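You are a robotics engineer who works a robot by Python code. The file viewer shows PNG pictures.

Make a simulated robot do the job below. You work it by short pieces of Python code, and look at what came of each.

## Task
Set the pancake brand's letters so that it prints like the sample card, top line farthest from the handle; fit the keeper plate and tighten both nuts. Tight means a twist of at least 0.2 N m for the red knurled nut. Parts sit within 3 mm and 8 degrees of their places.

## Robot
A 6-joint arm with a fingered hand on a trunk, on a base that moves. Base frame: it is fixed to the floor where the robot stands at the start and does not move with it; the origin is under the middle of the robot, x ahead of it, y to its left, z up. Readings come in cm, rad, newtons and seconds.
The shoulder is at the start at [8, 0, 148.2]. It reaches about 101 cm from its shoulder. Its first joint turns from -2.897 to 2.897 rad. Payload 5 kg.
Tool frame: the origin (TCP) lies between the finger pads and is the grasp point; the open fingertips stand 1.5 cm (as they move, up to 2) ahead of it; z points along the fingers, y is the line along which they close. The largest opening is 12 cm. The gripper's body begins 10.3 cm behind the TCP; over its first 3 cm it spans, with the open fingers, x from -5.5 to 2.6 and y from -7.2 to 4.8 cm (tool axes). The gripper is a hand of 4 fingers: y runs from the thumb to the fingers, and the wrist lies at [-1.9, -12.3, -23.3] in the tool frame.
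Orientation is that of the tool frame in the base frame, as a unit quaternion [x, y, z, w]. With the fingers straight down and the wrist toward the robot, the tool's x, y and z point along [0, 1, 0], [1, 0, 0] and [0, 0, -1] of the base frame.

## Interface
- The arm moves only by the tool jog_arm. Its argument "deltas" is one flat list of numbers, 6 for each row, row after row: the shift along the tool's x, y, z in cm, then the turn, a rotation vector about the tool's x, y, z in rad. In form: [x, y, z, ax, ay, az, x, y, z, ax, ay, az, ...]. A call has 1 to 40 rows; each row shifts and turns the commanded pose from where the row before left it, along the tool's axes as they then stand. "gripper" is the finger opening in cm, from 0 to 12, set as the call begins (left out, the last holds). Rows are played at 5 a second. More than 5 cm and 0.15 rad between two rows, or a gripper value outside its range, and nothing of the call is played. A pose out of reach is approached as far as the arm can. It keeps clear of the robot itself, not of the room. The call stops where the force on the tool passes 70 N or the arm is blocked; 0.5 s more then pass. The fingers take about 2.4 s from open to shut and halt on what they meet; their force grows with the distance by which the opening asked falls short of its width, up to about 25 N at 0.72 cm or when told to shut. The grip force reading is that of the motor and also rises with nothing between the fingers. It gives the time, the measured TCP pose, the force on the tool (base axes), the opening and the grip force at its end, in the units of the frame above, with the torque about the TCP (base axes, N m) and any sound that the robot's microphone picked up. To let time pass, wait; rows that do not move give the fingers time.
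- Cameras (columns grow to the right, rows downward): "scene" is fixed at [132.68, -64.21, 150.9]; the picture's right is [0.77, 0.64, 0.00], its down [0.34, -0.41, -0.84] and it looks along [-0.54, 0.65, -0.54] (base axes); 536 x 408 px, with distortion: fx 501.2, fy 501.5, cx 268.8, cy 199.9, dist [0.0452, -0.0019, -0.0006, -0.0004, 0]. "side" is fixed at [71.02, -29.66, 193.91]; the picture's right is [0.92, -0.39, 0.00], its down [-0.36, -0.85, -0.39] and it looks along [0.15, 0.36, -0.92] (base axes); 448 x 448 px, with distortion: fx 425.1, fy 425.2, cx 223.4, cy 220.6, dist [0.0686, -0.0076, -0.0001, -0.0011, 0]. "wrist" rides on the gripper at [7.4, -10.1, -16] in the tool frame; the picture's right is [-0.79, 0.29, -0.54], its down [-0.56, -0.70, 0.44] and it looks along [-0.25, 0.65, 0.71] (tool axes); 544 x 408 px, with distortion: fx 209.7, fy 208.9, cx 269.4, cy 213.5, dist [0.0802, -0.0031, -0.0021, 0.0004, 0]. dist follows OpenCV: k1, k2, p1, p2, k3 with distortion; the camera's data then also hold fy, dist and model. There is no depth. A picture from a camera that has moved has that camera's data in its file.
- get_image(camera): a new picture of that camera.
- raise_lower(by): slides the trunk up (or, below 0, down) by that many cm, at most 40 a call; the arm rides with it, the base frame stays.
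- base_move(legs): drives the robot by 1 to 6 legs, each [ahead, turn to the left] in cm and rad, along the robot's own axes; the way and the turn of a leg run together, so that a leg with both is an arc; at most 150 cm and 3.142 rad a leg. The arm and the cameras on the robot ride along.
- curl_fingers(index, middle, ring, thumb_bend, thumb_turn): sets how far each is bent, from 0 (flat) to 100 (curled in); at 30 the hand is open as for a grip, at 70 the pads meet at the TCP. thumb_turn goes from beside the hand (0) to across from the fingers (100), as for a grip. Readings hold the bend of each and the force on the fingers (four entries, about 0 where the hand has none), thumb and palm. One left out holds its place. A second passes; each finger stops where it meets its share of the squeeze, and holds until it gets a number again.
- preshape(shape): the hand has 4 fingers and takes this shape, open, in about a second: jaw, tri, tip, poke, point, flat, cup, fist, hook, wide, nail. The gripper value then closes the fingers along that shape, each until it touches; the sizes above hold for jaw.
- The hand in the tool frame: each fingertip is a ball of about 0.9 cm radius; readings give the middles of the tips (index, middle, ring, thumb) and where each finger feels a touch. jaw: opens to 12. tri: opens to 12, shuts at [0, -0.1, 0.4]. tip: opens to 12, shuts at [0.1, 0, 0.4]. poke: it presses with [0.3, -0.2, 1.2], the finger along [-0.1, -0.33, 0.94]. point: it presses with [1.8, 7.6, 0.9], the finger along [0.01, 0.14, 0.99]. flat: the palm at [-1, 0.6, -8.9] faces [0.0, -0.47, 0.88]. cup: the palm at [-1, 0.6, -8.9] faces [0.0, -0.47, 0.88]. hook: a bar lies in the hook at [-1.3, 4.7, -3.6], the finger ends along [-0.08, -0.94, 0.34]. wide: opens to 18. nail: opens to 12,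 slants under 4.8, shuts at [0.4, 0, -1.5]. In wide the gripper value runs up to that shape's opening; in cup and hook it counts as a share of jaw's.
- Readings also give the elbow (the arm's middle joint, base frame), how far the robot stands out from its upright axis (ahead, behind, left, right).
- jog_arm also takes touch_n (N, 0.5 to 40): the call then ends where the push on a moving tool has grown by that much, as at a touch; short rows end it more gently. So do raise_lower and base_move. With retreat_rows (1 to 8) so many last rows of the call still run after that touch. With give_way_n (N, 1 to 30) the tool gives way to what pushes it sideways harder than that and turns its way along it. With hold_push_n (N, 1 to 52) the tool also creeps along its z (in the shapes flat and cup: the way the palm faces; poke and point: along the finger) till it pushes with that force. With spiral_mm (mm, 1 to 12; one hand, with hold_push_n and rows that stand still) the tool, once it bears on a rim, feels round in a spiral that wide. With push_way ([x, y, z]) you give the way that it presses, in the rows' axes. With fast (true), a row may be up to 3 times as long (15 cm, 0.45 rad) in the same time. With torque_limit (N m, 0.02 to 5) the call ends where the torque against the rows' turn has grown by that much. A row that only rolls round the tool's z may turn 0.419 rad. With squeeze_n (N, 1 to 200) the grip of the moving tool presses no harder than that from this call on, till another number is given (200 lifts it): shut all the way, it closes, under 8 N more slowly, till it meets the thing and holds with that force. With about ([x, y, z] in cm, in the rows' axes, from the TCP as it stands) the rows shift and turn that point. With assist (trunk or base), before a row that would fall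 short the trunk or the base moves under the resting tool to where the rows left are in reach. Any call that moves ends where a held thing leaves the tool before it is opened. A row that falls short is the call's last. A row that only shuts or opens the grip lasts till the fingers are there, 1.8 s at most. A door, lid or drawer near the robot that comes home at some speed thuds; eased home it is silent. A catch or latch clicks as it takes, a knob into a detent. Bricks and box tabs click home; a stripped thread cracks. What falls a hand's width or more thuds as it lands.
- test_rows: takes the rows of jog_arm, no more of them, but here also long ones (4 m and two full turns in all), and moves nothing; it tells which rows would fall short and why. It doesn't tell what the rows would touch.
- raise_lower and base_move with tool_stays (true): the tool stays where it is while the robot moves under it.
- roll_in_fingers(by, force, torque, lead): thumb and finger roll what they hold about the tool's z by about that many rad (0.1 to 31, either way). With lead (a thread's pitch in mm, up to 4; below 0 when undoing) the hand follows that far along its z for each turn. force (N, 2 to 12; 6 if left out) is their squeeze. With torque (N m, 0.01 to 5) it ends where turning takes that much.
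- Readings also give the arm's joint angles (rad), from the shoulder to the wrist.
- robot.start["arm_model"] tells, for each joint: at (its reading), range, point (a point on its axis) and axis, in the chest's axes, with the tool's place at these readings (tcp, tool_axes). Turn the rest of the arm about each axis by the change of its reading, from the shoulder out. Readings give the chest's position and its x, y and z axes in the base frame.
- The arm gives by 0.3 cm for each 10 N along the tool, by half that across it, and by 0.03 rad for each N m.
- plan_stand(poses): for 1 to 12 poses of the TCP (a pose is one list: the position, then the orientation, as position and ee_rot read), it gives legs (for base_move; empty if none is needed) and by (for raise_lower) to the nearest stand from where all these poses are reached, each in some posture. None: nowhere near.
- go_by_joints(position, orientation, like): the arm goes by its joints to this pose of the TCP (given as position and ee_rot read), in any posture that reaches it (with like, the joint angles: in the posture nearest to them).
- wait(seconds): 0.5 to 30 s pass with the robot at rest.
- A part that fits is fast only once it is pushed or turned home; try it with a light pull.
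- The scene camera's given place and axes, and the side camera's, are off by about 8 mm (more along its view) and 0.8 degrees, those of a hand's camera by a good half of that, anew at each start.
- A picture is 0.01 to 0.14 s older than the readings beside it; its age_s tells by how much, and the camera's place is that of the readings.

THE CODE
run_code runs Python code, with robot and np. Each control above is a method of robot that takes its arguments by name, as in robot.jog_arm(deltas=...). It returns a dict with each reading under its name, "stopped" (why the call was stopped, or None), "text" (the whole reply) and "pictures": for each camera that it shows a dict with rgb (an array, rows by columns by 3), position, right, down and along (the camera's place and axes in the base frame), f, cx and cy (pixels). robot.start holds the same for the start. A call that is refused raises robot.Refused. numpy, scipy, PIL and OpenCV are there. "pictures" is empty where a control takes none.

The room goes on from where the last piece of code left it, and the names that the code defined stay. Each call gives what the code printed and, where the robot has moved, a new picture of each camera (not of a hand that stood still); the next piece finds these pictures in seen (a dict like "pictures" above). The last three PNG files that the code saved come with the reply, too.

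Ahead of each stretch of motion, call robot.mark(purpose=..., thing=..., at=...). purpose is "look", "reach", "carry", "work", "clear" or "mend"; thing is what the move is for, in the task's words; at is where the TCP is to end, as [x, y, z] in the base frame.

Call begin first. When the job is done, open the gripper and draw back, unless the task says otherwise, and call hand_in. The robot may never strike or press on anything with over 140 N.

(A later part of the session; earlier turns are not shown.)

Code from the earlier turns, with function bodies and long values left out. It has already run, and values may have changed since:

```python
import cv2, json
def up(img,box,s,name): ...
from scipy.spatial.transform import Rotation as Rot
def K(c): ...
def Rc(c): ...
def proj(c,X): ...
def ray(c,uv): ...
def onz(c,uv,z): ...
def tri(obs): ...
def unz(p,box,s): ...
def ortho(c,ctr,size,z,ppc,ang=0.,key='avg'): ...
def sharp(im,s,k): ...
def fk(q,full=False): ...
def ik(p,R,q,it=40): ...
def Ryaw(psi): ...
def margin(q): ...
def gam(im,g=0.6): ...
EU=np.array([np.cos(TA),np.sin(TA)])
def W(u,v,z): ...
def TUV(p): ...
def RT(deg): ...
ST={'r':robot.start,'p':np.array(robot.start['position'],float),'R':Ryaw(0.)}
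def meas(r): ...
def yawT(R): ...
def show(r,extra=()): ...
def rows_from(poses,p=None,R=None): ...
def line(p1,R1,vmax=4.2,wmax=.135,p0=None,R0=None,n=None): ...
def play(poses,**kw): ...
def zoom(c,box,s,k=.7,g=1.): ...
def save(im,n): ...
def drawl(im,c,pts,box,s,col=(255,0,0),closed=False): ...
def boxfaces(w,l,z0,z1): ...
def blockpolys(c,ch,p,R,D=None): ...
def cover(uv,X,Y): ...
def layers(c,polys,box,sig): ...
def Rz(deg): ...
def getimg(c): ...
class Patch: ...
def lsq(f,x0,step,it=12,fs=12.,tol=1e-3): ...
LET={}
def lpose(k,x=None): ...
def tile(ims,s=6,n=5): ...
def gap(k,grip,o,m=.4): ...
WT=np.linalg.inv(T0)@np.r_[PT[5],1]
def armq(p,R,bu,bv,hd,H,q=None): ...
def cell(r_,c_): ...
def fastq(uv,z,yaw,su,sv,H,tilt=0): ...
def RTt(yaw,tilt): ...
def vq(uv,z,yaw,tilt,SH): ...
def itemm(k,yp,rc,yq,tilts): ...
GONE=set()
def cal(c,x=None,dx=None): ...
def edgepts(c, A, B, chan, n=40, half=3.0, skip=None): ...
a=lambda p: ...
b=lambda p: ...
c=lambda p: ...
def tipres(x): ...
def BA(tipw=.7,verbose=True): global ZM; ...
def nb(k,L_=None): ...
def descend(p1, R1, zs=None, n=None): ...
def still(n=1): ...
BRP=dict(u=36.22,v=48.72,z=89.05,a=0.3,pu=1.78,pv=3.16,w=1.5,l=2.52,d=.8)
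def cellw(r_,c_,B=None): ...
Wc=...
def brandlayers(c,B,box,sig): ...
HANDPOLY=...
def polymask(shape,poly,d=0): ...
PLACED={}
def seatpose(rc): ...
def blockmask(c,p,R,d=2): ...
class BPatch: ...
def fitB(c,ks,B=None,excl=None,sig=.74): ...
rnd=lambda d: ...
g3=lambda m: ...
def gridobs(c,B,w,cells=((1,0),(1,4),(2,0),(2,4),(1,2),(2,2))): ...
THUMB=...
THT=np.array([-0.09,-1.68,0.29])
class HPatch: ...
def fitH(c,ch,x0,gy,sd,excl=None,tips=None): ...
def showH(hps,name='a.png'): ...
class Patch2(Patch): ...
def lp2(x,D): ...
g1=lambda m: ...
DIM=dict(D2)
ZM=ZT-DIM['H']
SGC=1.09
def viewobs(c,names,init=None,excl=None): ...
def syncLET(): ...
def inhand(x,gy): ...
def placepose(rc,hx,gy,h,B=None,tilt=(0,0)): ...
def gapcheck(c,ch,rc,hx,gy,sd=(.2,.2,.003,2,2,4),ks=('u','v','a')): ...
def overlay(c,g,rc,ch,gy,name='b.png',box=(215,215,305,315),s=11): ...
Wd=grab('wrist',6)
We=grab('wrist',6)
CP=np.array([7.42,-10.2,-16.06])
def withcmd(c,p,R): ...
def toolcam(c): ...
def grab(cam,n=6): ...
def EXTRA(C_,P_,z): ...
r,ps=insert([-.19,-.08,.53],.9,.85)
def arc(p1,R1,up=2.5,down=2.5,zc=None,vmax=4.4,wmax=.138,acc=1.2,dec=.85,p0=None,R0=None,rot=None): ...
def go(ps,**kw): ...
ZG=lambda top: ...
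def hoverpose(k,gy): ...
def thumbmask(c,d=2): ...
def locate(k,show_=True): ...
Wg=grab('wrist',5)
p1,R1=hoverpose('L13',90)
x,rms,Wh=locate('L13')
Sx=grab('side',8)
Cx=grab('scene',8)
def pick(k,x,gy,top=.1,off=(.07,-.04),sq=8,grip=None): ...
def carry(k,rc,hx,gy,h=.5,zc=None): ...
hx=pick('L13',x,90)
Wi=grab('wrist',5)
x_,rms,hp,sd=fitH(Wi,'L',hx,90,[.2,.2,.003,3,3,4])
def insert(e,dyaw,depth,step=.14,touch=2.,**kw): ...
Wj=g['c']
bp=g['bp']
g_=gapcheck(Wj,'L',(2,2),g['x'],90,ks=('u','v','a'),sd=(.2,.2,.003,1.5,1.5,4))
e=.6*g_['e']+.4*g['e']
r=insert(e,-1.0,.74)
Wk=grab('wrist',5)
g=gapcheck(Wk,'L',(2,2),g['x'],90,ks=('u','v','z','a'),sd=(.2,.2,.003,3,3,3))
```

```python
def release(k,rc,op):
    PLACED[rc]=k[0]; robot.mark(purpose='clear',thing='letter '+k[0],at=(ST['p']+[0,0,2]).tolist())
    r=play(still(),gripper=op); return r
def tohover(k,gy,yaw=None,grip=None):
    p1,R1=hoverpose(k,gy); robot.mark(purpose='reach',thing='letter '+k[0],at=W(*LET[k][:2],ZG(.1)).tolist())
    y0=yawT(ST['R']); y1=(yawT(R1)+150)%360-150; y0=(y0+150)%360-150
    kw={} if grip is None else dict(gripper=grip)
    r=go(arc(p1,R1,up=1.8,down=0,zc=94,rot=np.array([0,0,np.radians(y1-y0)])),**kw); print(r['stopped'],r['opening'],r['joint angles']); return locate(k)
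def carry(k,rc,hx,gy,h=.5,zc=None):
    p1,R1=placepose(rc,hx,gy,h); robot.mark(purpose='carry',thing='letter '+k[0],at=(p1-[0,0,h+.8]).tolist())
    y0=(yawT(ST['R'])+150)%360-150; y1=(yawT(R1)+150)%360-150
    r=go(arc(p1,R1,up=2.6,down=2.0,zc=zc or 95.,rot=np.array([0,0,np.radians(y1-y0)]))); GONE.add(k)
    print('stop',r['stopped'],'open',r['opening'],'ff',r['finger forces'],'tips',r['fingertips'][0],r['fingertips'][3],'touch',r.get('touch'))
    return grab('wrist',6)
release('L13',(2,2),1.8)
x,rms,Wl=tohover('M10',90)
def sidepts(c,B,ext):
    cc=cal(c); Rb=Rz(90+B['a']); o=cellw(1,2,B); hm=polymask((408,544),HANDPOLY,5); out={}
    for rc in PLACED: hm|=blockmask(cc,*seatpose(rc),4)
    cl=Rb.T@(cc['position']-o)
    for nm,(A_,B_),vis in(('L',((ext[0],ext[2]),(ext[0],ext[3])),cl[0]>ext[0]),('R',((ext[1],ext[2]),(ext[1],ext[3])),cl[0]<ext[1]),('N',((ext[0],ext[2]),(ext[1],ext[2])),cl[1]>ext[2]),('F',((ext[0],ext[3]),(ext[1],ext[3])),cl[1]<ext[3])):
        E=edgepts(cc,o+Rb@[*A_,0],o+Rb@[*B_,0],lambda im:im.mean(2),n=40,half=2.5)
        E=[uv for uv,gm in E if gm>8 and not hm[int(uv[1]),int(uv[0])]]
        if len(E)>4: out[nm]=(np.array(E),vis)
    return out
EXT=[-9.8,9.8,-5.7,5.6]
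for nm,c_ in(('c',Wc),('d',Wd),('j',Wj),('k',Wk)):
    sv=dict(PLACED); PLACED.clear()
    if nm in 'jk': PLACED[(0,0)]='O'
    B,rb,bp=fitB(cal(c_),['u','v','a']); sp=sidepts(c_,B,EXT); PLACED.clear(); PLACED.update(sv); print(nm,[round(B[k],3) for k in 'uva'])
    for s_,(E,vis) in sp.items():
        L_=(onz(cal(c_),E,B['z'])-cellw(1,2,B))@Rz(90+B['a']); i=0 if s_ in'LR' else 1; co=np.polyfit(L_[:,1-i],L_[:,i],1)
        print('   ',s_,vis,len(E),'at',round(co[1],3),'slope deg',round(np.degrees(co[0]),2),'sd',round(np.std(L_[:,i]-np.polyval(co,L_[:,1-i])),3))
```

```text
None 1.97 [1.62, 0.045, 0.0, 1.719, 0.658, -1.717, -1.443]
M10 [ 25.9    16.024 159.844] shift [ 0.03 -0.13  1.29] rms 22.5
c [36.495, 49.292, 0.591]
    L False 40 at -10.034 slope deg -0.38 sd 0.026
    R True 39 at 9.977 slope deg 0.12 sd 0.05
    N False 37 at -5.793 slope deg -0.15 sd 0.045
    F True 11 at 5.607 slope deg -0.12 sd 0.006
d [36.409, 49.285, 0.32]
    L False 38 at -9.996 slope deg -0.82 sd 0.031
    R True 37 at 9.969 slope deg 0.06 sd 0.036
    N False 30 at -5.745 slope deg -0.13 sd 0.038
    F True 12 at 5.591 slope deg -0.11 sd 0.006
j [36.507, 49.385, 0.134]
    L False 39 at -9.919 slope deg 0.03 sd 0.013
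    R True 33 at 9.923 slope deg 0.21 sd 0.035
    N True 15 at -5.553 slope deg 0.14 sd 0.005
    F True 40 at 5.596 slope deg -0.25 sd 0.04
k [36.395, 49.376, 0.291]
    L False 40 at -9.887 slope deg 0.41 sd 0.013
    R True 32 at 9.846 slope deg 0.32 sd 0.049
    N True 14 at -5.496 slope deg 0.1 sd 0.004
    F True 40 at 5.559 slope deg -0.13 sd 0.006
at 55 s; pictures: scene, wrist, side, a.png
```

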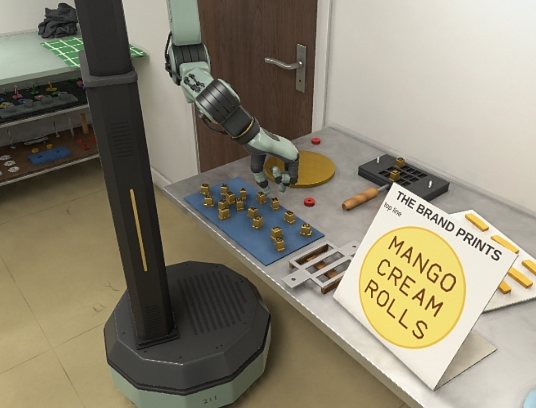

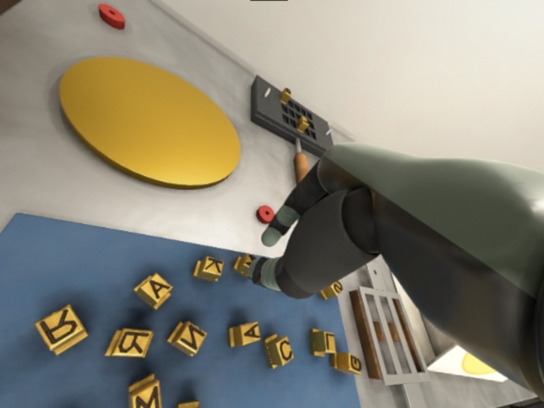

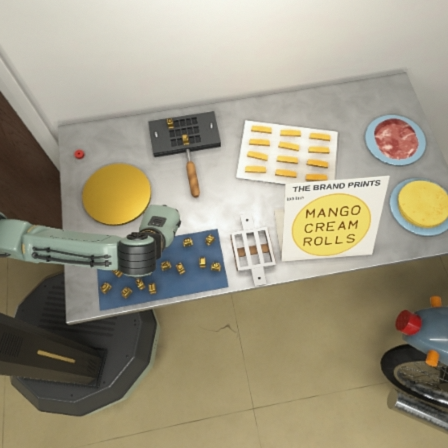

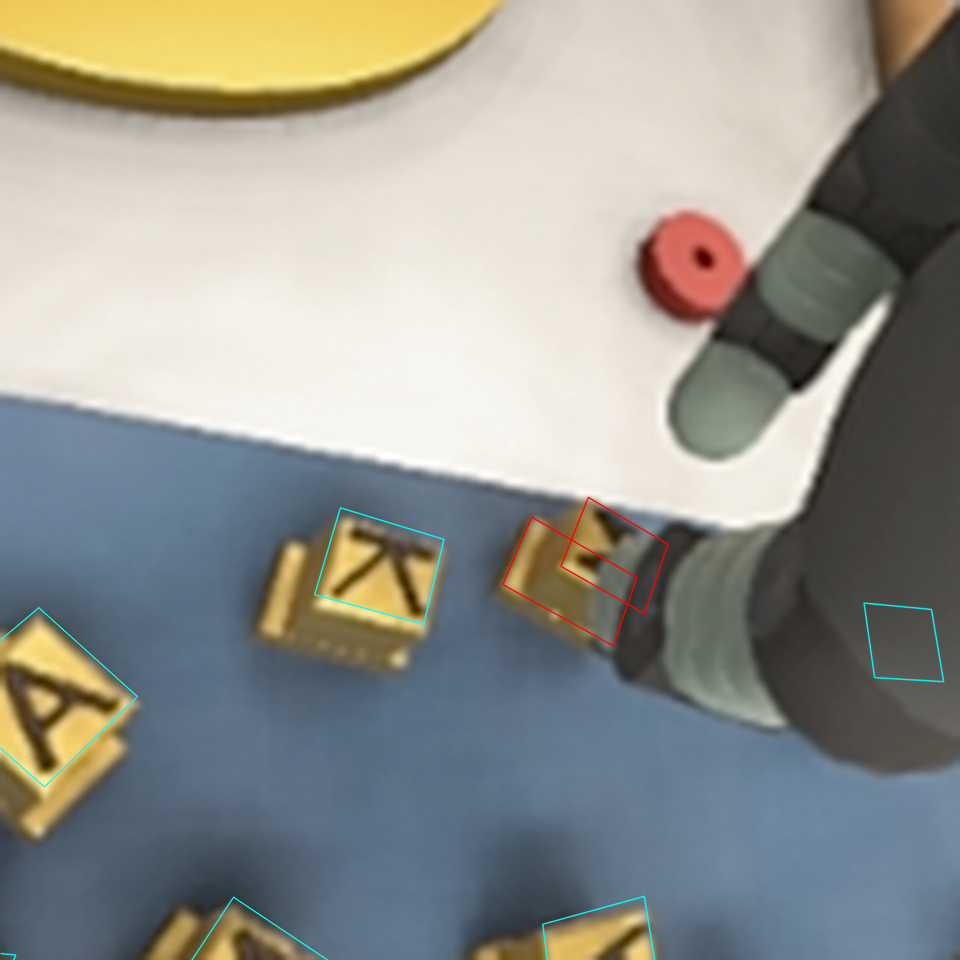

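```python
EXT=[-9.96,9.96,-5.6,5.6]
class LPatch(Patch2):
    def setup(s,c,p,R):
        x0,y0,x1,y1=s.box; bm=blockmask(c,p,R,0)[y0:y1,x0:x1]
        s.cim=(s.im[...,0]-1.03*s.im[...,2])*1.5; s.lum=s.im.mean(2); s.inner=(cv2.erode(bm.astype(np.uint8),np.ones((3,3),np.uint8))>0)&s.m; return s
def seatfit(c,B,rcs=None,free_z=False):
    # offsets of the seated letters from their pockets as this view shows them (top part of the block only)
    cc=cal(c); hm=polymask((408,544),HANDPOLY,2) if c['cam']=='wrist' else None; out={}; Rb=Rz(90+B['a'])
    sp=lambda rc:(cellw(*rc,B)-[0,0,B['d']],Rb)
    for rc in (rcs or PLACED):
        p,R=sp(rc); uv=proj(cc,p+[0,0,2.2])[0]
        if not(14<uv[0]<530 and 14<uv[1]<394) or hm[int(uv[1]),int(uv[0])]: continue
        pa=LPatch(cc,PLACED[rc],p,R,others=[sp(o) for o in PLACED if o!=rc and abs(o[0]-rc[0])<2 and abs(o[1]-rc[1])<3],sig=SGC,pad=3,excl=hm).setup(cc,p,R)
        top=proj(cc,p+np.array([(-.7,-.87,2.21),(.7,-.87,2.21),(.7,.87,2.21),(-.7,.87,2.21)])@R.T); x0,y0,x1,y1=pa.box
        pa.m&=polymask((408,544),top,3)[y0:y1,x0:x1]; pa.inner&=pa.m
        if pa.m.sum()<150: continue
        x,rms,_=lsq(lambda x:pa.res(cc,p+Rb@[x[0],x[1],0],Rz(90+B['a']+x[2])),[0,0,0.],[.01,.01,.5],tol=3e-4)
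        out[rc]=(x,rms,proj(cc,p+Rb@[x[0],x[1],2.25])[0])
    return out
def fitB2(c,zsd=.1,useL=True):
    cc=cal(c); ks=['u','v','z','a']; B=dict(BRP); B,rb,bp=fitB(cc,['u','v','a'],B) if len(PLACED)<9 else (B,0,None)
    sp=sidepts(c,B,EXT); SL=seatfit(c,B) if useL else {}
    try: bp=BPatch(cc,None,.74,B)
    except Exception: bp=None
    def f(x):
        B2={**B,**dict(zip(ks,x))}; out=[]; Rb=Rz(90+B2['a'])
        if bp is not None: out.append(bp.res(cc,B2))
        for s_,(E,vis) in sp.items():
            if vis:
                L_=(onz(cc,E,B2['z'])-cellw(1,2,B2))@Rb; out.append(np.repeat((L_[:,0 if s_ in'LR' else 1]-EXT['LRNF'.index(s_)])*300,8))
        for rc,(x_,rms,uv) in SL.items():
            L_=(onz(cc,uv,B2['z']-B2['d']+2.25)[0]-cellw(*rc,B2))@Rb; out.append(np.repeat(L_[:2]*150,40))
        out.append(np.repeat((x[2]-BRP['z'])/zsd*8,50)); out.append(np.repeat((x[3]-BRP['a'])/.5*8,50)); return np.concatenate(out)
    x,rms,Hs=lsq(f,[B[k] for k in ks],[.01,.01,.01,.2],tol=1e-4); B.update(zip(ks,map(float,x))); return B,rms,bp
def gapcheck(c,ch,rc,hx,gy,sd=(.2,.2,.003,1.2,1.2,3),draw=True):
    B,rb,bp=fitB2(c); cc=cal(c); ex=np.zeros((408,544),bool); tc=toolcam(c)
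    for o in PLACED: ex|=blockmask(cc,cellw(*o,B)-[0,0,.8],Rz(90+B['a']),2)
    ex&=~blockmask(tc,*inhand(hx,gy),0)
    x,rms,hp,s_=fitH(c,ch,hx,gy,sd,ex); f,Rh=inhand(x,gy)
    Rw=Rc(cc).T@Rc(tc); pw=cc['position']-Rw@tc['position']; fw=pw+Rw@f; Rb=Rz(90+B['a']); e=Rb.T@(fw-cellw(*rc,B)); er=np.degrees(Rot.from_matrix(Rb.T@Rw@Rh).as_rotvec())
    print('brand',[round(B[k],3) for k in 'uvza'],round(rb,1),'| hand',x,round(rms,1),'| foot-pocket',e,'rot',er.round(1))
    g=dict(B=B,x=x,e=e,er=er,hp=hp,bp=bp,c=c)
    if draw: overlay(c,g,rc,ch,gy,s=8)
    return g
sv=dict(PLACED); PLACED.clear(); print([round(fitB2(We)[0][k],3) for k in 'uvza']); PLACED[(0,0)]='O'
for c_ in(Wj,Wk): B=fitB2(c_)[0]; print([round(B[k],3) for k in 'uvza'],seatfit(c_,B))
PLACED.update(sv)
def held(k,hx,gy):
    c=grab('wrist',4); ex=np.zeros((408,544),bool)
    for o in LET:
        if o!=k and o not in GONE: ex|=blockmask(cal(c),*lpose(o),2)
    ex&=~blockmask(toolcam(c),*inhand(hx,gy),0)
    x_,rms,hp,sd=fitH(c,k[0],hx,gy,[.2,.2,.003,1.2,1.2,3],ex); print('held',x_,round(rms,1)); return np.r_[x_[:3],0,0,x_[5]*.7]
x[2]=159; hx=pick('M10',x,90,top=.15,off=(.1,-.06)); hx=held('M10',hx,90)
c=carry('M10',(0,4),hx,90); g=gapcheck(c,'M',(0,4),hx,90); showH([(g['hp'],g['x'])])
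```

```text
[36.42, 49.289, 88.758, 0.317]
[36.544, 49.373, 88.706, 0.086] {(0, 0): (array([ 0.045, -0.011, -0.653]), np.float64(11.231367783901804), array([179.67 , 255.653]))}
[36.497, 49.348, 88.592, 0.147] {(0, 0): (array([ 0.056,  0.   , -0.663]), np.float64(11.293337485604894), array([184.456, 250.385]))}
open 1.19 ff [6.1, 0.0, 0.0, 0.0, 6.0, 0.0] tips [0.19, 1.34, 0.57] [0.09, -1.44, 0.32] touch [[0.18, 0.84, 0.35], None, None, [-0.01, -0.77, 0.4]] None
held [ 0.116 -0.02   0.55   1.554 -0.373 -1.128] 9.8
stop stopped in row 15: the force on the tool passed its limit at 92 N (the readings are from after the stop); the commanded pose is now the measured one open 1.37 ff [6.1, 0.0, 0.1, 0.0, 5.9, 0.1] tips [0.19, 1.34, 0.57] [0.1, -1.43, 0.3] touch [[0.16, 0.77, 0.35], None, None, [0.09, -0.73, 0.28]]
brand [36.373, 49.427, 88.881, 0.398] 29.0 | hand [ 0.132 -0.039  0.55   2.171 -1.323 -1.112] 5.0 | foot-pocket [-0.19  -0.092  2.144] rot [-0.2  2.6  1.6]
at 61 s; hardest force stop 92 N; pictures: scene, wrist, side, b.png, a.png
```

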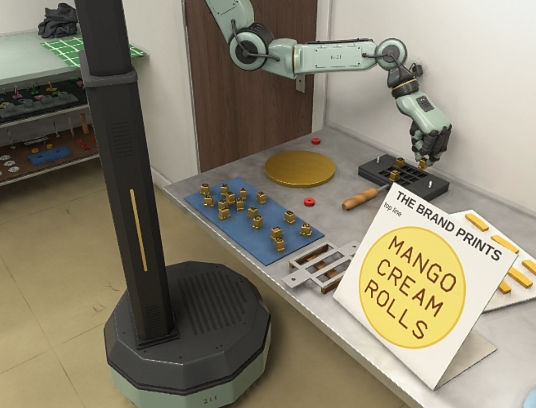

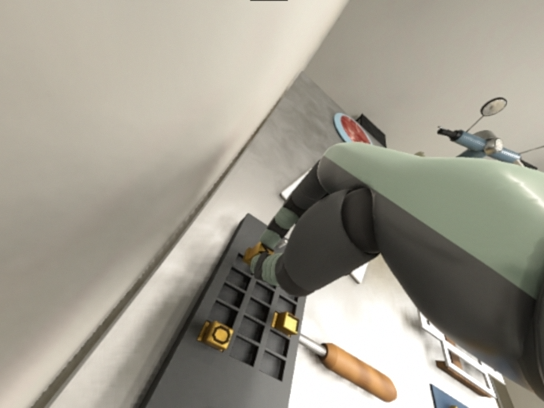

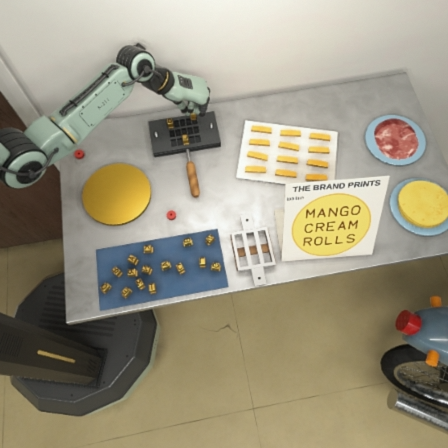

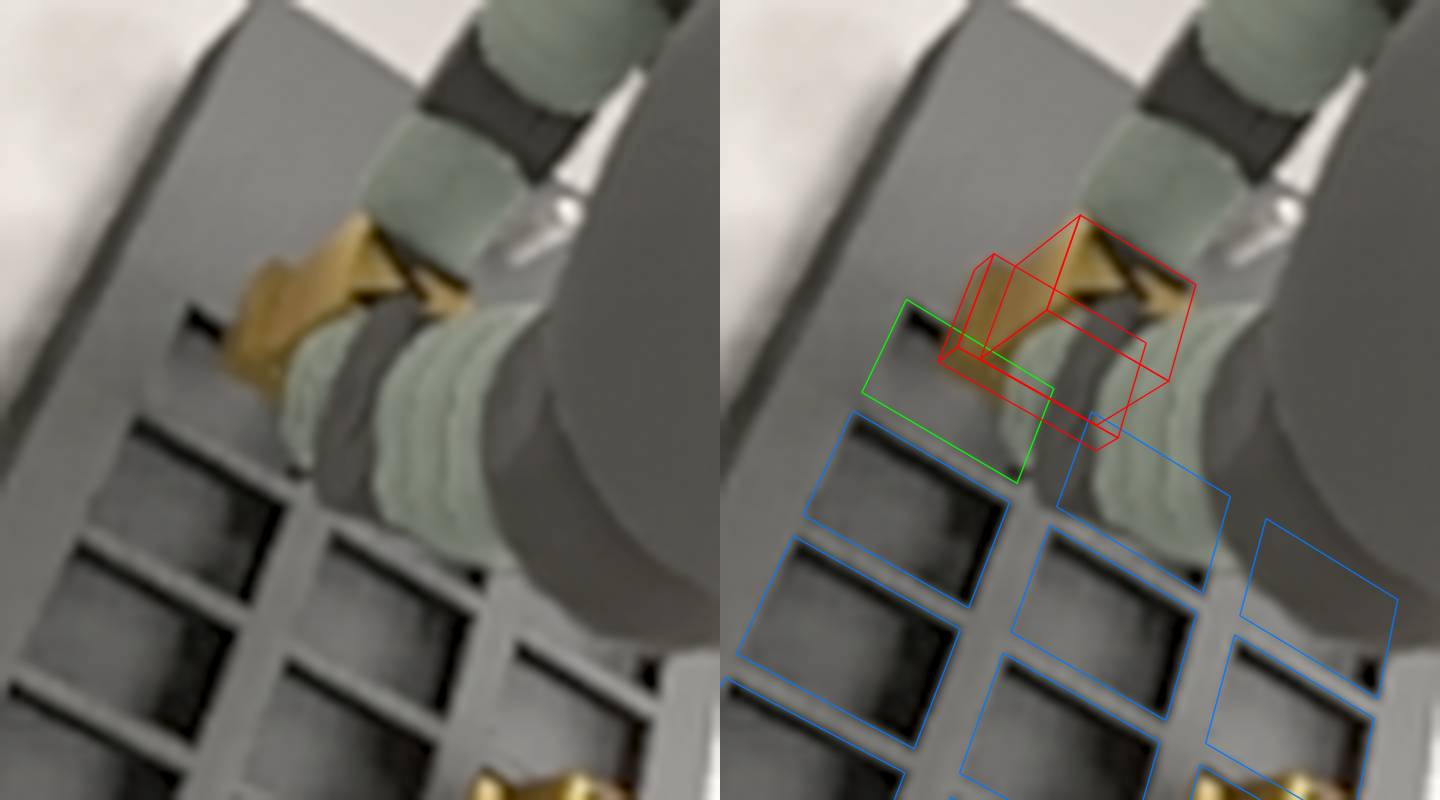

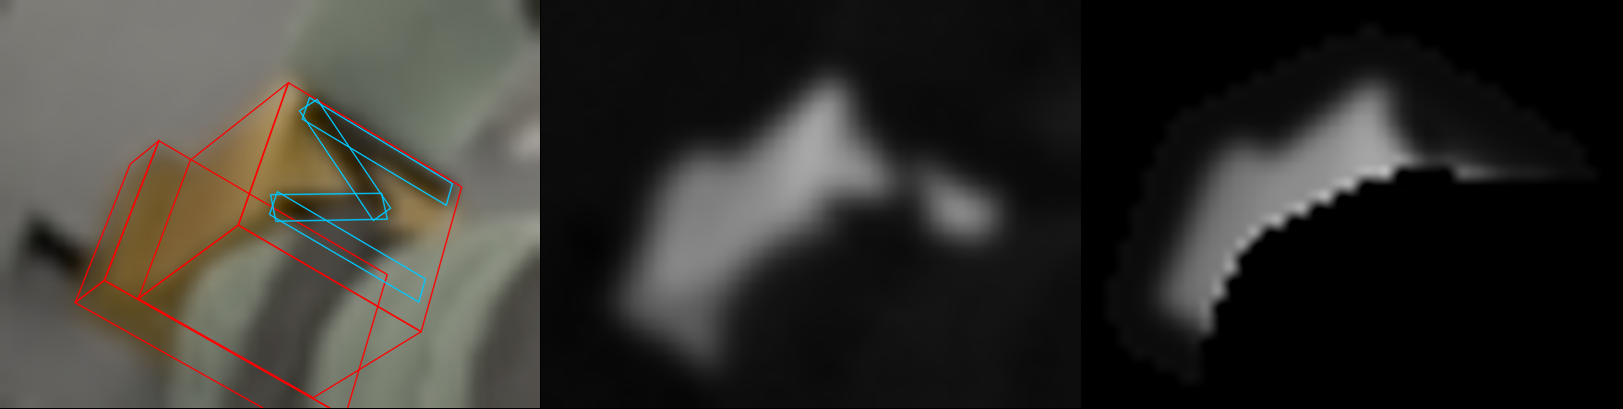

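```python
r=ST['r']; print(r['text']); Wm=c
Sx=grab('side',8); Cx=grab('scene',8); save(np.hstack([zoom(Sx,(110,35,230,160),6,g=.8),zoom(Cx,(360,45,480,170),6,g=.8)]),'a.png')
p1,R1=placepose((0,4),hx,90,.5); print('aim',TUV(p1),'now',TUV(ST['p']),yawT(ST['R']),ST['R'][:,2])
cc=cal(Wm); print(TUV(cc['position']))
print('table back edge',TUV(onz(cc,[(303,75),(240,152),(160,262),(100,345)],86.56)))
print(TUV(onz(cal(Wj),[(0,296),(100,213),(200,120),(283,42)],86.56)))
save(zoom(Wm,(0,0,360,408),3,g=1),'b.png')
```

```text
time_s: 61.4
position: [92.49, 44.85, 93.38]
ee_rot: [0.775, 0.632, 0.005, -0.009]
ft_force: [0.8, -0.1, 0.1]
moment: [0.02, 0.03, 0.03]
opening: 1.37
grasp_force: 7.5
shape: tip
bend: [66.0, 100.0, 100.0, 65.0, 100.0]
finger forces: [6.1, 0.0, 0.1, 0.0, 5.9, 0.1]
fingertips: [[0.19, 1.34, 0.57], [-1.07, -0.35, -6.99], [-3.28, -0.57, -7.74], [0.1, -1.43, 0.3]]
touch: [[0.16, 0.77, 0.35], -, -, [0.09, -0.73, 0.28]]
joint angles: [0.609, 0.374, 0.0, 1.316, -0.379, -1.169, 0.696]
elbow: [49.19, 30.67, 116.37]
joints allow a turn about the tool's z of: [1.222, -1.92]
trunk travel left (down, up): [-81.0, 3.0]
robot x, y, heading: [28.23, 16.35, 1.038]
stands out: [62.0, 29.6, 33.8, 46.8]
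chest position: [28.28, 16.21, 153.0]
chest axes: [[0.5065, 0.8622, 0.0003], [-0.8622, 0.5065, 0.0], [-0.0002, -0.0003, 1.0]]
stops so far: 1, the hardest at 92 N
stopped in row 15: the force on the tool passed its limit at 92 N (the readings are from after the stop); the commanded pose is now the measured one
aim [40.047 52.4   91.634] now [39.888 52.426 93.38 ] 0.8975575011850856 [-0.004  0.02  -1.   ]
[ 29.326  58.934 109.671]
table back edge [[105.147  59.019  86.56 ]
 [ 57.89   60.419  86.56 ]
 [ 36.645  59.995  86.56 ]
 [ 29.652  59.683  86.56 ]]
[[ 27.481  59.753  86.56 ]
 [ 34.597  59.753  86.56 ]
 [ 53.041  60.098  86.56 ]
 [105.184  59.855  86.56 ]]
at 61 s; pictures: a.png, b.png
```

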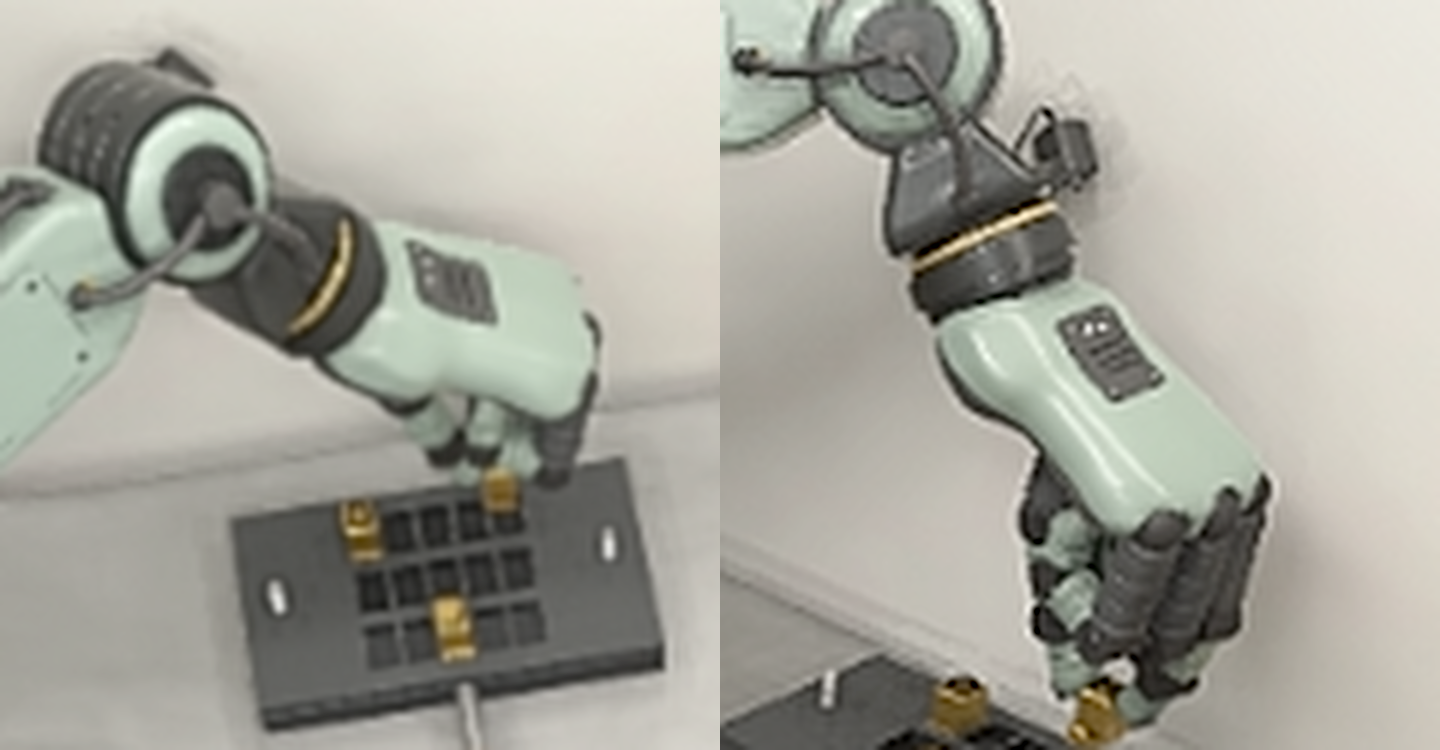

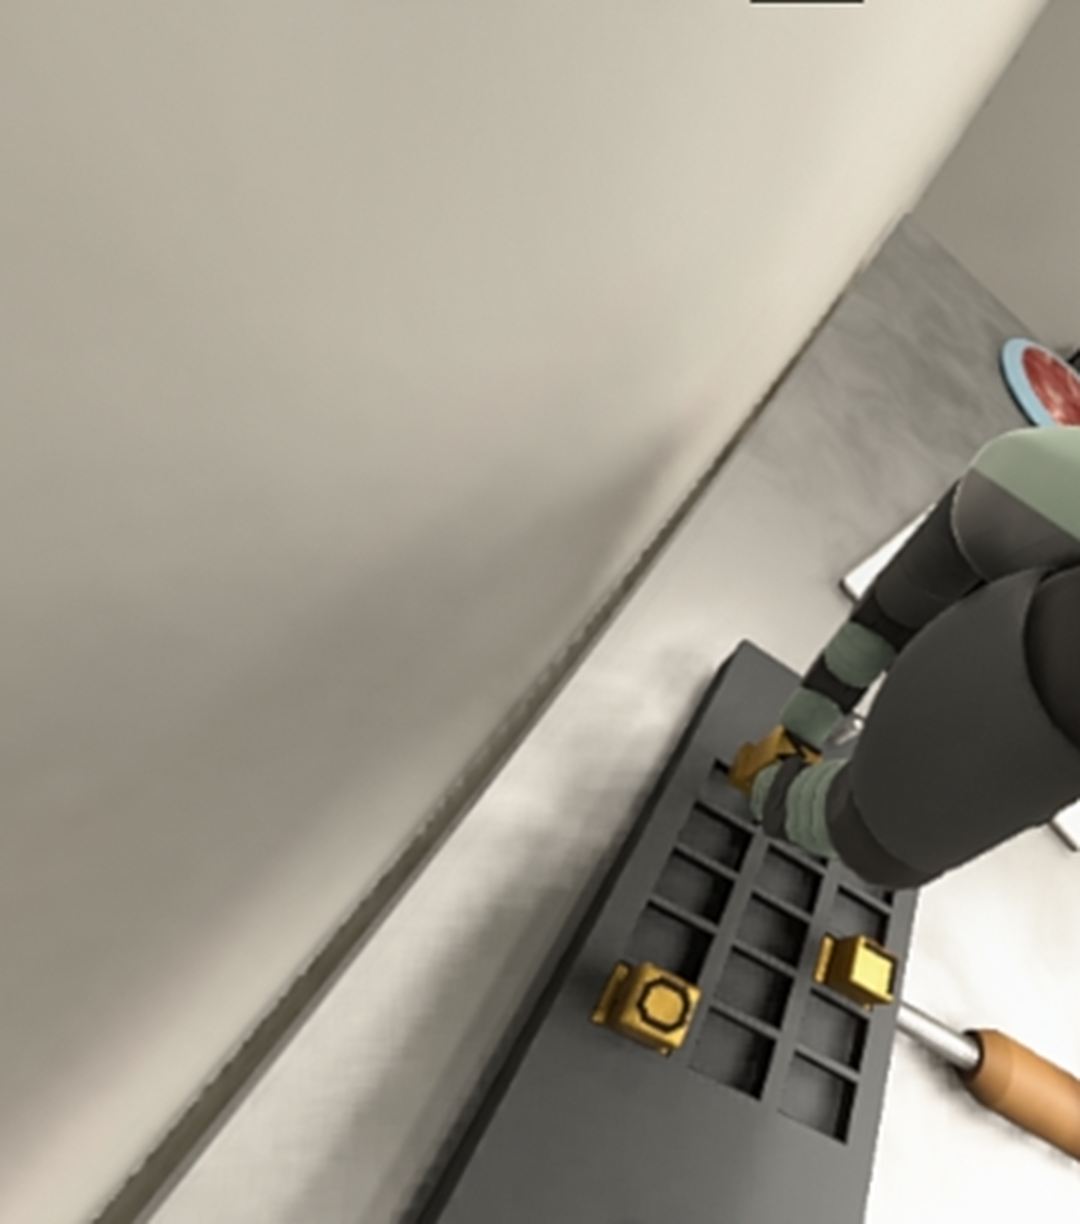

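```python
def wallv(p,R): return max(TUV(p+R@CP)[1]-59.3,TUV(p+R@WT[:3])[1]-54.)
_play=play
def play(poses,**kw):
    w=max(wallv(p,R) for p,R in poses[1:] or poses)
    if w>-.3 and not kw.pop('nearwall',False): raise RuntimeError('too near the wall %.2f'%w)
    kw.pop('nearwall',None); return _play(poses,**kw)
hx=np.r_[g['x'][:3],1.0,-1.,g['x'][5]]
p1,R1=placepose((0,4),np.r_[hx[:3],0,0,hx[5]],90,.55,B=g['B']); f,_=inhand(hx,90)
R1=Rot.from_rotvec(np.r_[EU,0]*np.radians(3.2)).as_matrix()@R1; p1=cellw(0,4,g['B'])+[0,0,.55]-R1@f
print(TUV(p1),R1[:,2],wallv(p1,R1),wallv(ST['p'],ST['R']))
robot.mark(purpose='mend',thing='letter M',at=(p1-[0,0,1.3]).tolist())
r=play(descend(p1,R1,n=4),touch_n=3); show(r)
c=grab('wrist',6); g=gapcheck(c,'M',(0,4),hx,90)
```

```text
[40.02 52.42 91.78] [ 0.012  0.054 -0.998] -0.2419595210790959 0.07894951140077211
Traceback (most recent call last):
  File "code38", line 13, in <module>
    r=play(descend(p1,R1,n=4),touch_n=3); show(r)
  File "code38", line 6, in play
    if w>-.3 and not kw.pop('nearwall',False): raise RuntimeError('too near the wall %.2f'%w)
                                               ^^^^^^^^^^^^^^^^^^^^^^^^^^^^^^^^^^^^^^^^^^^^^^
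RuntimeError: too near the wall -0.24
at 61 s; pictures: none, as the robot has not moved
```

```python
p1,R1=placepose((0,4),np.r_[hx[:3],0,0,hx[5]],90,.55,B=g['B'])
R1=Rot.from_rotvec(np.r_[EU,0]*np.radians(4.2)).as_matrix()@R1; p1=cellw(0,4,g['B'])+[0,0,.55]-R1@f
ps=descend(p1,R1,n=4); print([round(wallv(*q),2) for q in ps])
r=play(ps,touch_n=3); show(r)
c=grab('wrist',6); g=gapcheck(c,'M',(0,4),hx,90)
```

```text
[np.float64(-0.38), np.float64(-0.57), np.float64(-0.57), np.float64(-0.57)]
t 62.6 stop None uvz [39.806 52.613 91.72 ] yaw -0.8 zax [ 0.017  0.069 -0.997] F [0.6, -0.3, -0.9] open 1.37 grip 7.7 ff [6.0, 0.0, 0.1, 0.1, 5.9, 0.0]
brand [36.445, 49.442, 88.87, 0.632] 31.1 | hand [ 0.154 -0.057  0.55   2.562 -1.9   -0.231] 4.9 | foot-pocket [-0.127 -0.034  0.562] rot [ 2.3  2.6 -1. ]
at 63 s; pictures: scene, wrist, side, b.png
```

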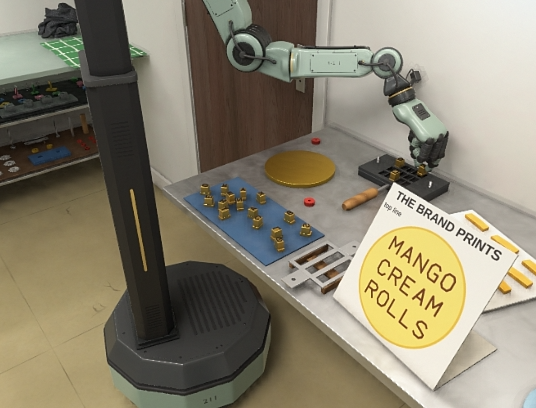

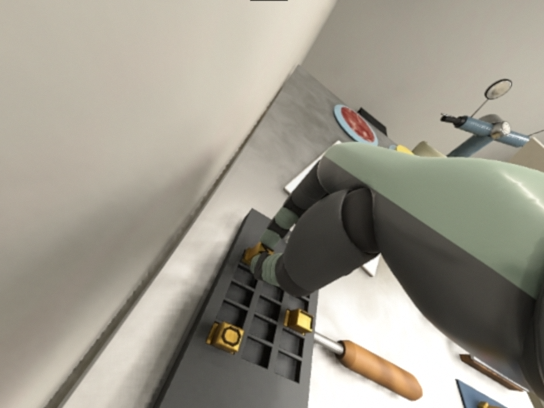

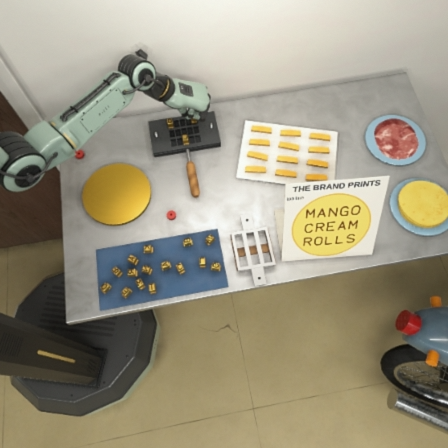

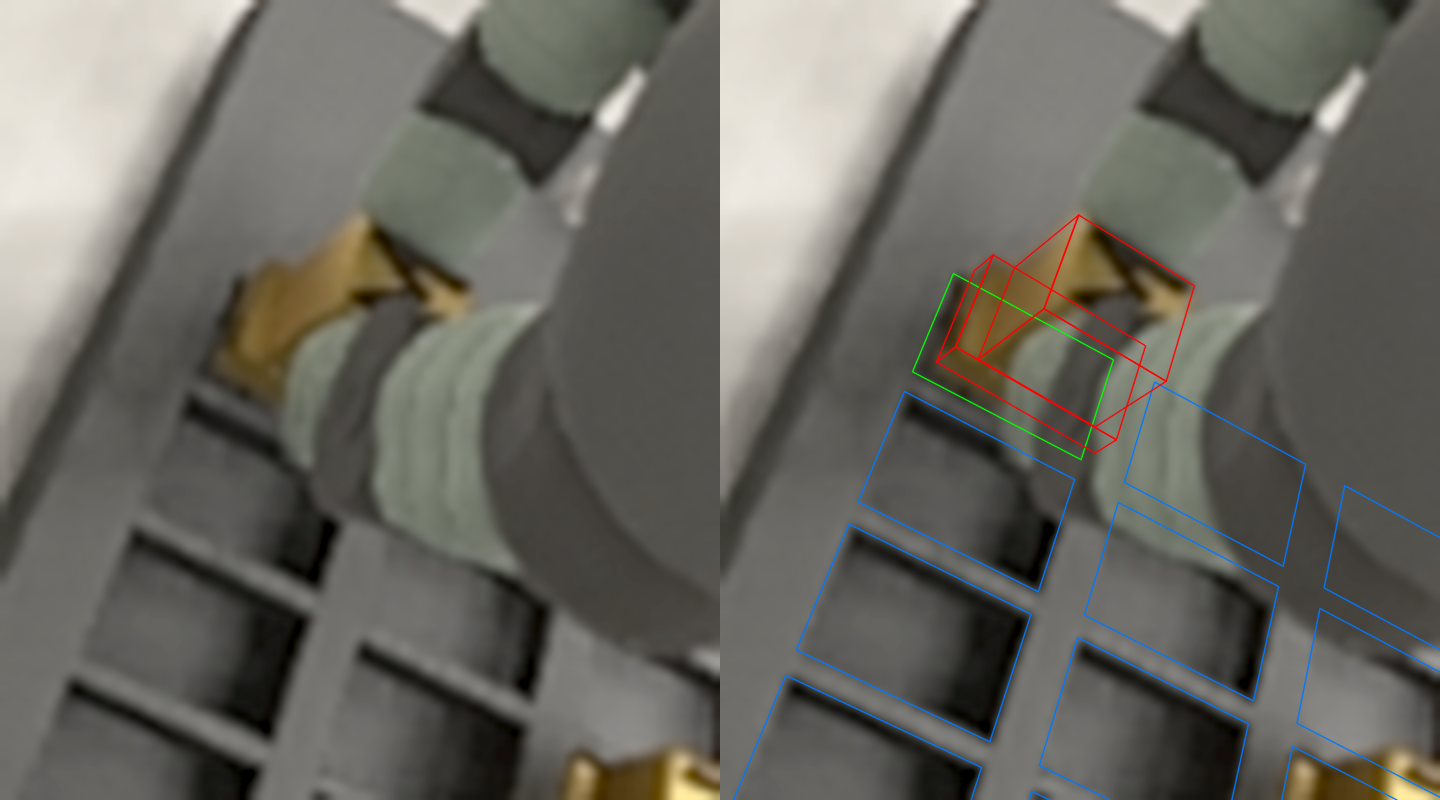

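```python
robot.mark(purpose='carry',thing='letter M',at=(ST['p']-[0,0,1.3]).tolist())
r=insert(g['e']*[.9,1,1],-.5,.8)
c=grab('wrist',5); g=gapcheck(c,'M',(0,4),g['x'],90)
```

```text
10 rows; stopped in row 10: the force on the tool changed by as much as was asked; the commanded pose now lies on the row's line, as far along as the tool got | below rim ~ read 0.48 cmd 0.54 F [0.0, -0.5, 0.2] ff [6.4, 0.0, 0.1, 0.1, 6.1, 0.0]
brand [36.413, 49.428, 88.9, 0.643] 32.3 | hand [ 0.185 -0.032  0.55   2.992 -2.839 -0.703] 4.5 | foot-pocket [ 0.03   0.013 -0.565] rot [ 1.4  3.  -0. ]
at 65 s; pictures: scene, wrist, side, b.png
```

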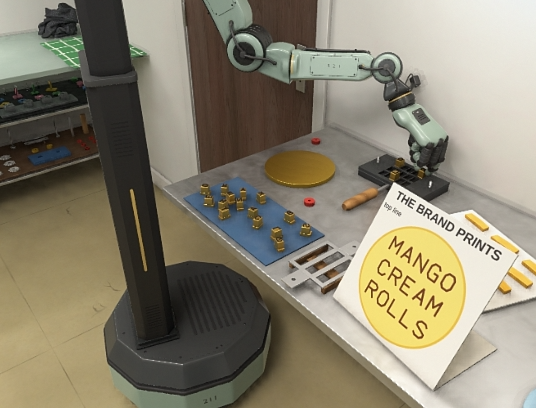

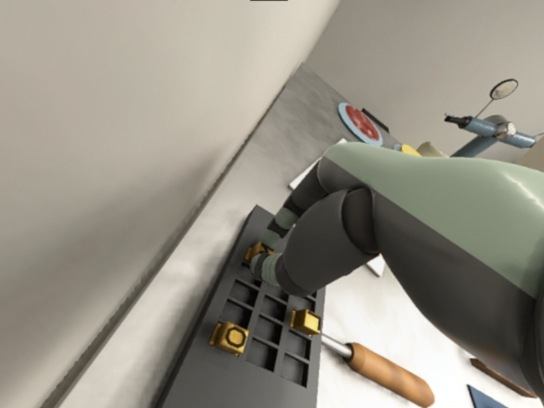

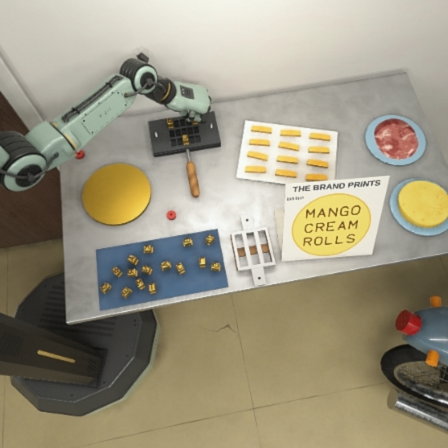

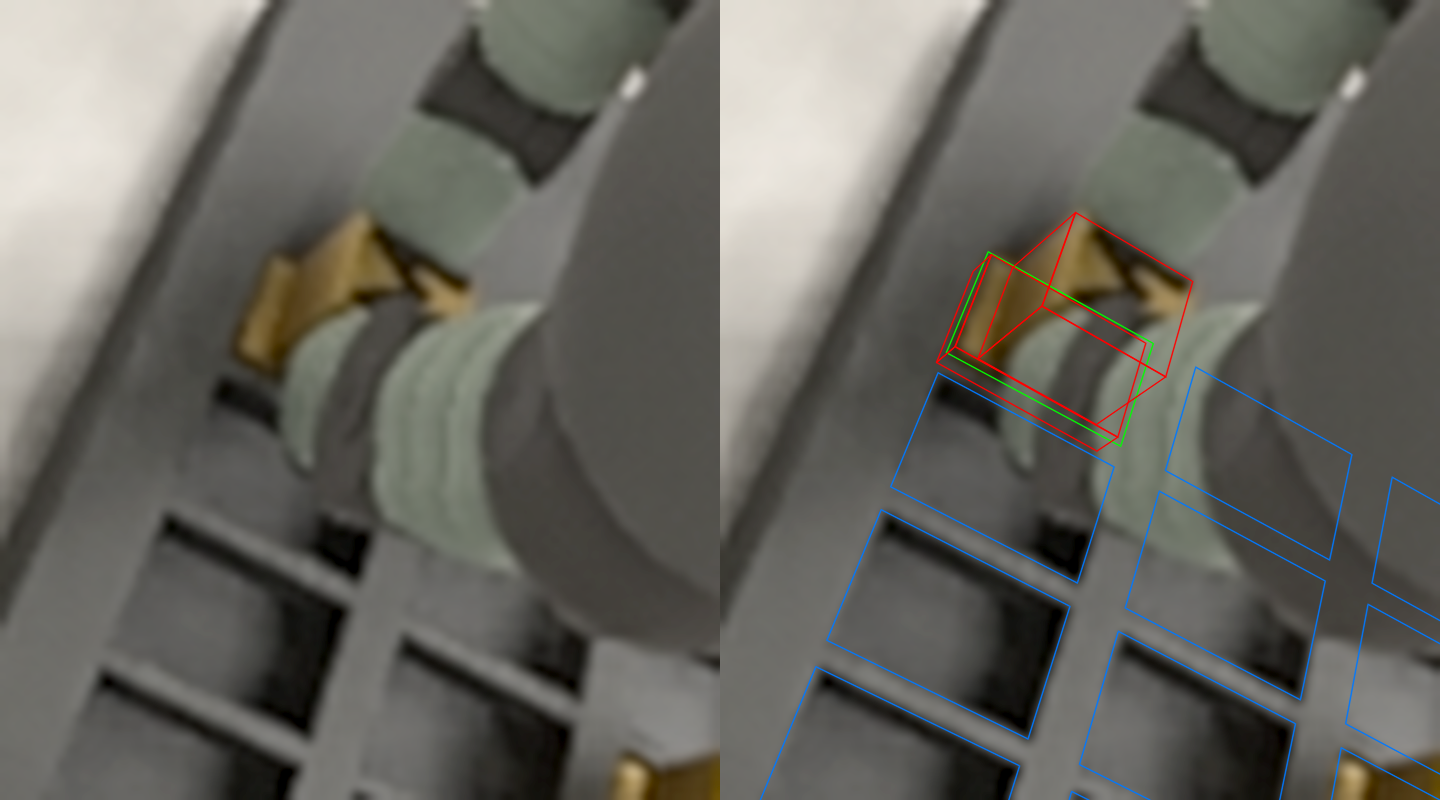

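```python
_arc=arc
def arc(p1,R1,rot=None,**kw):
    ps=_arc(p1,R1,rot=rot,**kw)
    if rot is None: return ps
    R0=kw.get('R0',ST['R']); p0=kw.get('p0',ST['p']); resid=Rot.from_matrix((Rot.from_rotvec(rot).as_matrix()@R0).T@R1).as_rotvec(); D=np.linalg.norm((p1-p0)[:2])
    return [(p,R@Rot.from_rotvec(resid*np.linalg.norm((p-p0)[:2])/D).as_matrix()) for p,R in ps[:-1]]+[ps[-1]]
DS=.62
def seatpose(rc,B=None): B=B or BRP; return cellw(*rc,B)-[0,0,DS],Rz(90+B['a'])
import inspect
def seatfit(c,B,rcs=None):
    cc=cal(c); hm=polymask((408,544),HANDPOLY,2); out={}; Rb=Rz(90+B['a']); sp=lambda rc:seatpose(rc,B)
    for rc in (rcs or PLACED):
        p,R=sp(rc); uv=proj(cc,p+[0,0,2.2])[0]
        if not(14<uv[0]<530 and 14<uv[1]<394) or hm[int(uv[1]),int(uv[0])]: continue
        pa=LPatch(cc,PLACED[rc],p,R,others=[sp(o) for o in PLACED if o!=rc and abs(o[0]-rc[0])<2 and abs(o[1]-rc[1])<3],sig=SGC,pad=3,excl=hm).setup(cc,p,R)
        top=proj(cc,p+np.array([(-.7,-.87,2.21),(.7,-.87,2.21),(.7,.87,2.21),(-.7,.87,2.21)])@R.T); x0,y0,x1,y1=pa.box
        pa.m&=polymask((408,544),top,3)[y0:y1,x0:x1]; pa.inner&=pa.m
        if pa.m.sum()<150: continue
        x,rms,_=lsq(lambda x:pa.res(cc,p+Rb@[x[0],x[1],0],Rz(90+B['a']+x[2])),[0,0,0.],[.01,.01,.5],tol=3e-4)
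        out[rc]=(x,rms,proj(cc,p+Rb@[x[0],x[1],2.25])[0])
    return out
def fitB2(c,zsd=.1,useL=True):
    cc=cal(c); ks=['u','v','z','a']; B=dict(BRP); B,rb,bp=fitB(cc,['u','v','a'],B) if len(PLACED)<8 else (B,0,None)
    sp=sidepts(c,B,EXT); SL=seatfit(c,B) if useL else {}
    try: bp=BPatch(cc,None,.74,B)
    except Exception: bp=None
    def f(x):
        B2={**B,**dict(zip(ks,x))}; out=[]; Rb=Rz(90+B2['a'])
        if bp is not None: out.append(bp.res(cc,B2))
        for s_,(E,vis) in sp.items():
            if vis:
                L_=(onz(cc,E,B2['z'])-cellw(1,2,B2))@Rb; out.append(np.repeat((L_[:,0 if s_ in'LR' else 1]-EXT['LRNF'.index(s_)])*300,8))
        for rc,(x_,rms,uv) in SL.items():
            L_=(onz(cc,uv,B2['z']-DS+2.25)[0]-cellw(*rc,B2))@Rb; out.append(np.repeat(L_[:2]*150,40))
        out.append(np.repeat((x[2]-BRP['z'])/zsd*8,50)); out.append(np.repeat((x[3]-BRP['a'])/.5*8,50)); return np.concatenate(out)
    x,rms,Hs=lsq(f,[B[k] for k in ks],[.01,.01,.01,.2],tol=1e-4); B.update(zip(ks,map(float,x))); return B,rms,bp
print({k:v[0] for k,v in seatfit(c,g['B']).items()},{k:v[0] for k,v in seatfit(Wj,fitB2(Wj)[0],[(0,0)]).items()})
# the stop left my record of the commanded pose a little off: take it from the two pictures
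off=np.mean([W(BRP['u'],BRP['v'],BRP['z'])-W(*b_) for b_ in((36.445,49.442,88.87),(36.413,49.428,88.9))],0); print(off)
ST['p']=ST['p']+off*.8
V=viewobs(cal(Wl),['G','L15','A11','C','N'],{**LET,'G':np.array([38.4,7.1,345.])},polymask((408,544),HANDPOLY,2))
for k in V: print(k,V[k][0],V[k][0]-LET[k],V[k][1])
LET['G']=V['G'][0]-np.r_[(V['L15'][0]-LET['L15'])[:2],0]
release('M10',(0,4),2.15)
x,rms,c=tohover('L15',0)
```

```text
{(0, 0): array([-0.02 , -0.021,  0.379]), (2, 2): array([-0.036, -0.033, -0.467])} {(0, 0): array([-0.024, -0.003, -0.696])}
[-0.007 -0.152 -0.111]
G [ 38.613   6.974 344.274] [ -0.36   -0.384 -11.526] 20.82458573917998
L15 [ 35.409   8.872 263.194] [ 0.041 -0.194  1.144] 8.751480715688215
A11 [ 25.819   9.696 192.843] [ 0.028 -0.168  0.243] 7.824741570979114
C [ 29.447   8.322 110.921] [ 0.026 -0.189  0.321] 16.870280187554094
N [ 20.827   9.504 151.747] [ 0.041 -0.139  0.097] 9.88048345971222
None 2.08 [1.185, 0.283, 0.0, 1.412, -0.648, -1.799, 1.67]
L15 [ 35.602   8.974 265.54 ] shift [ 0.23 -0.09  3.49] rms 6.7
at 71 s; pictures: scene, wrist, side, a.png
```

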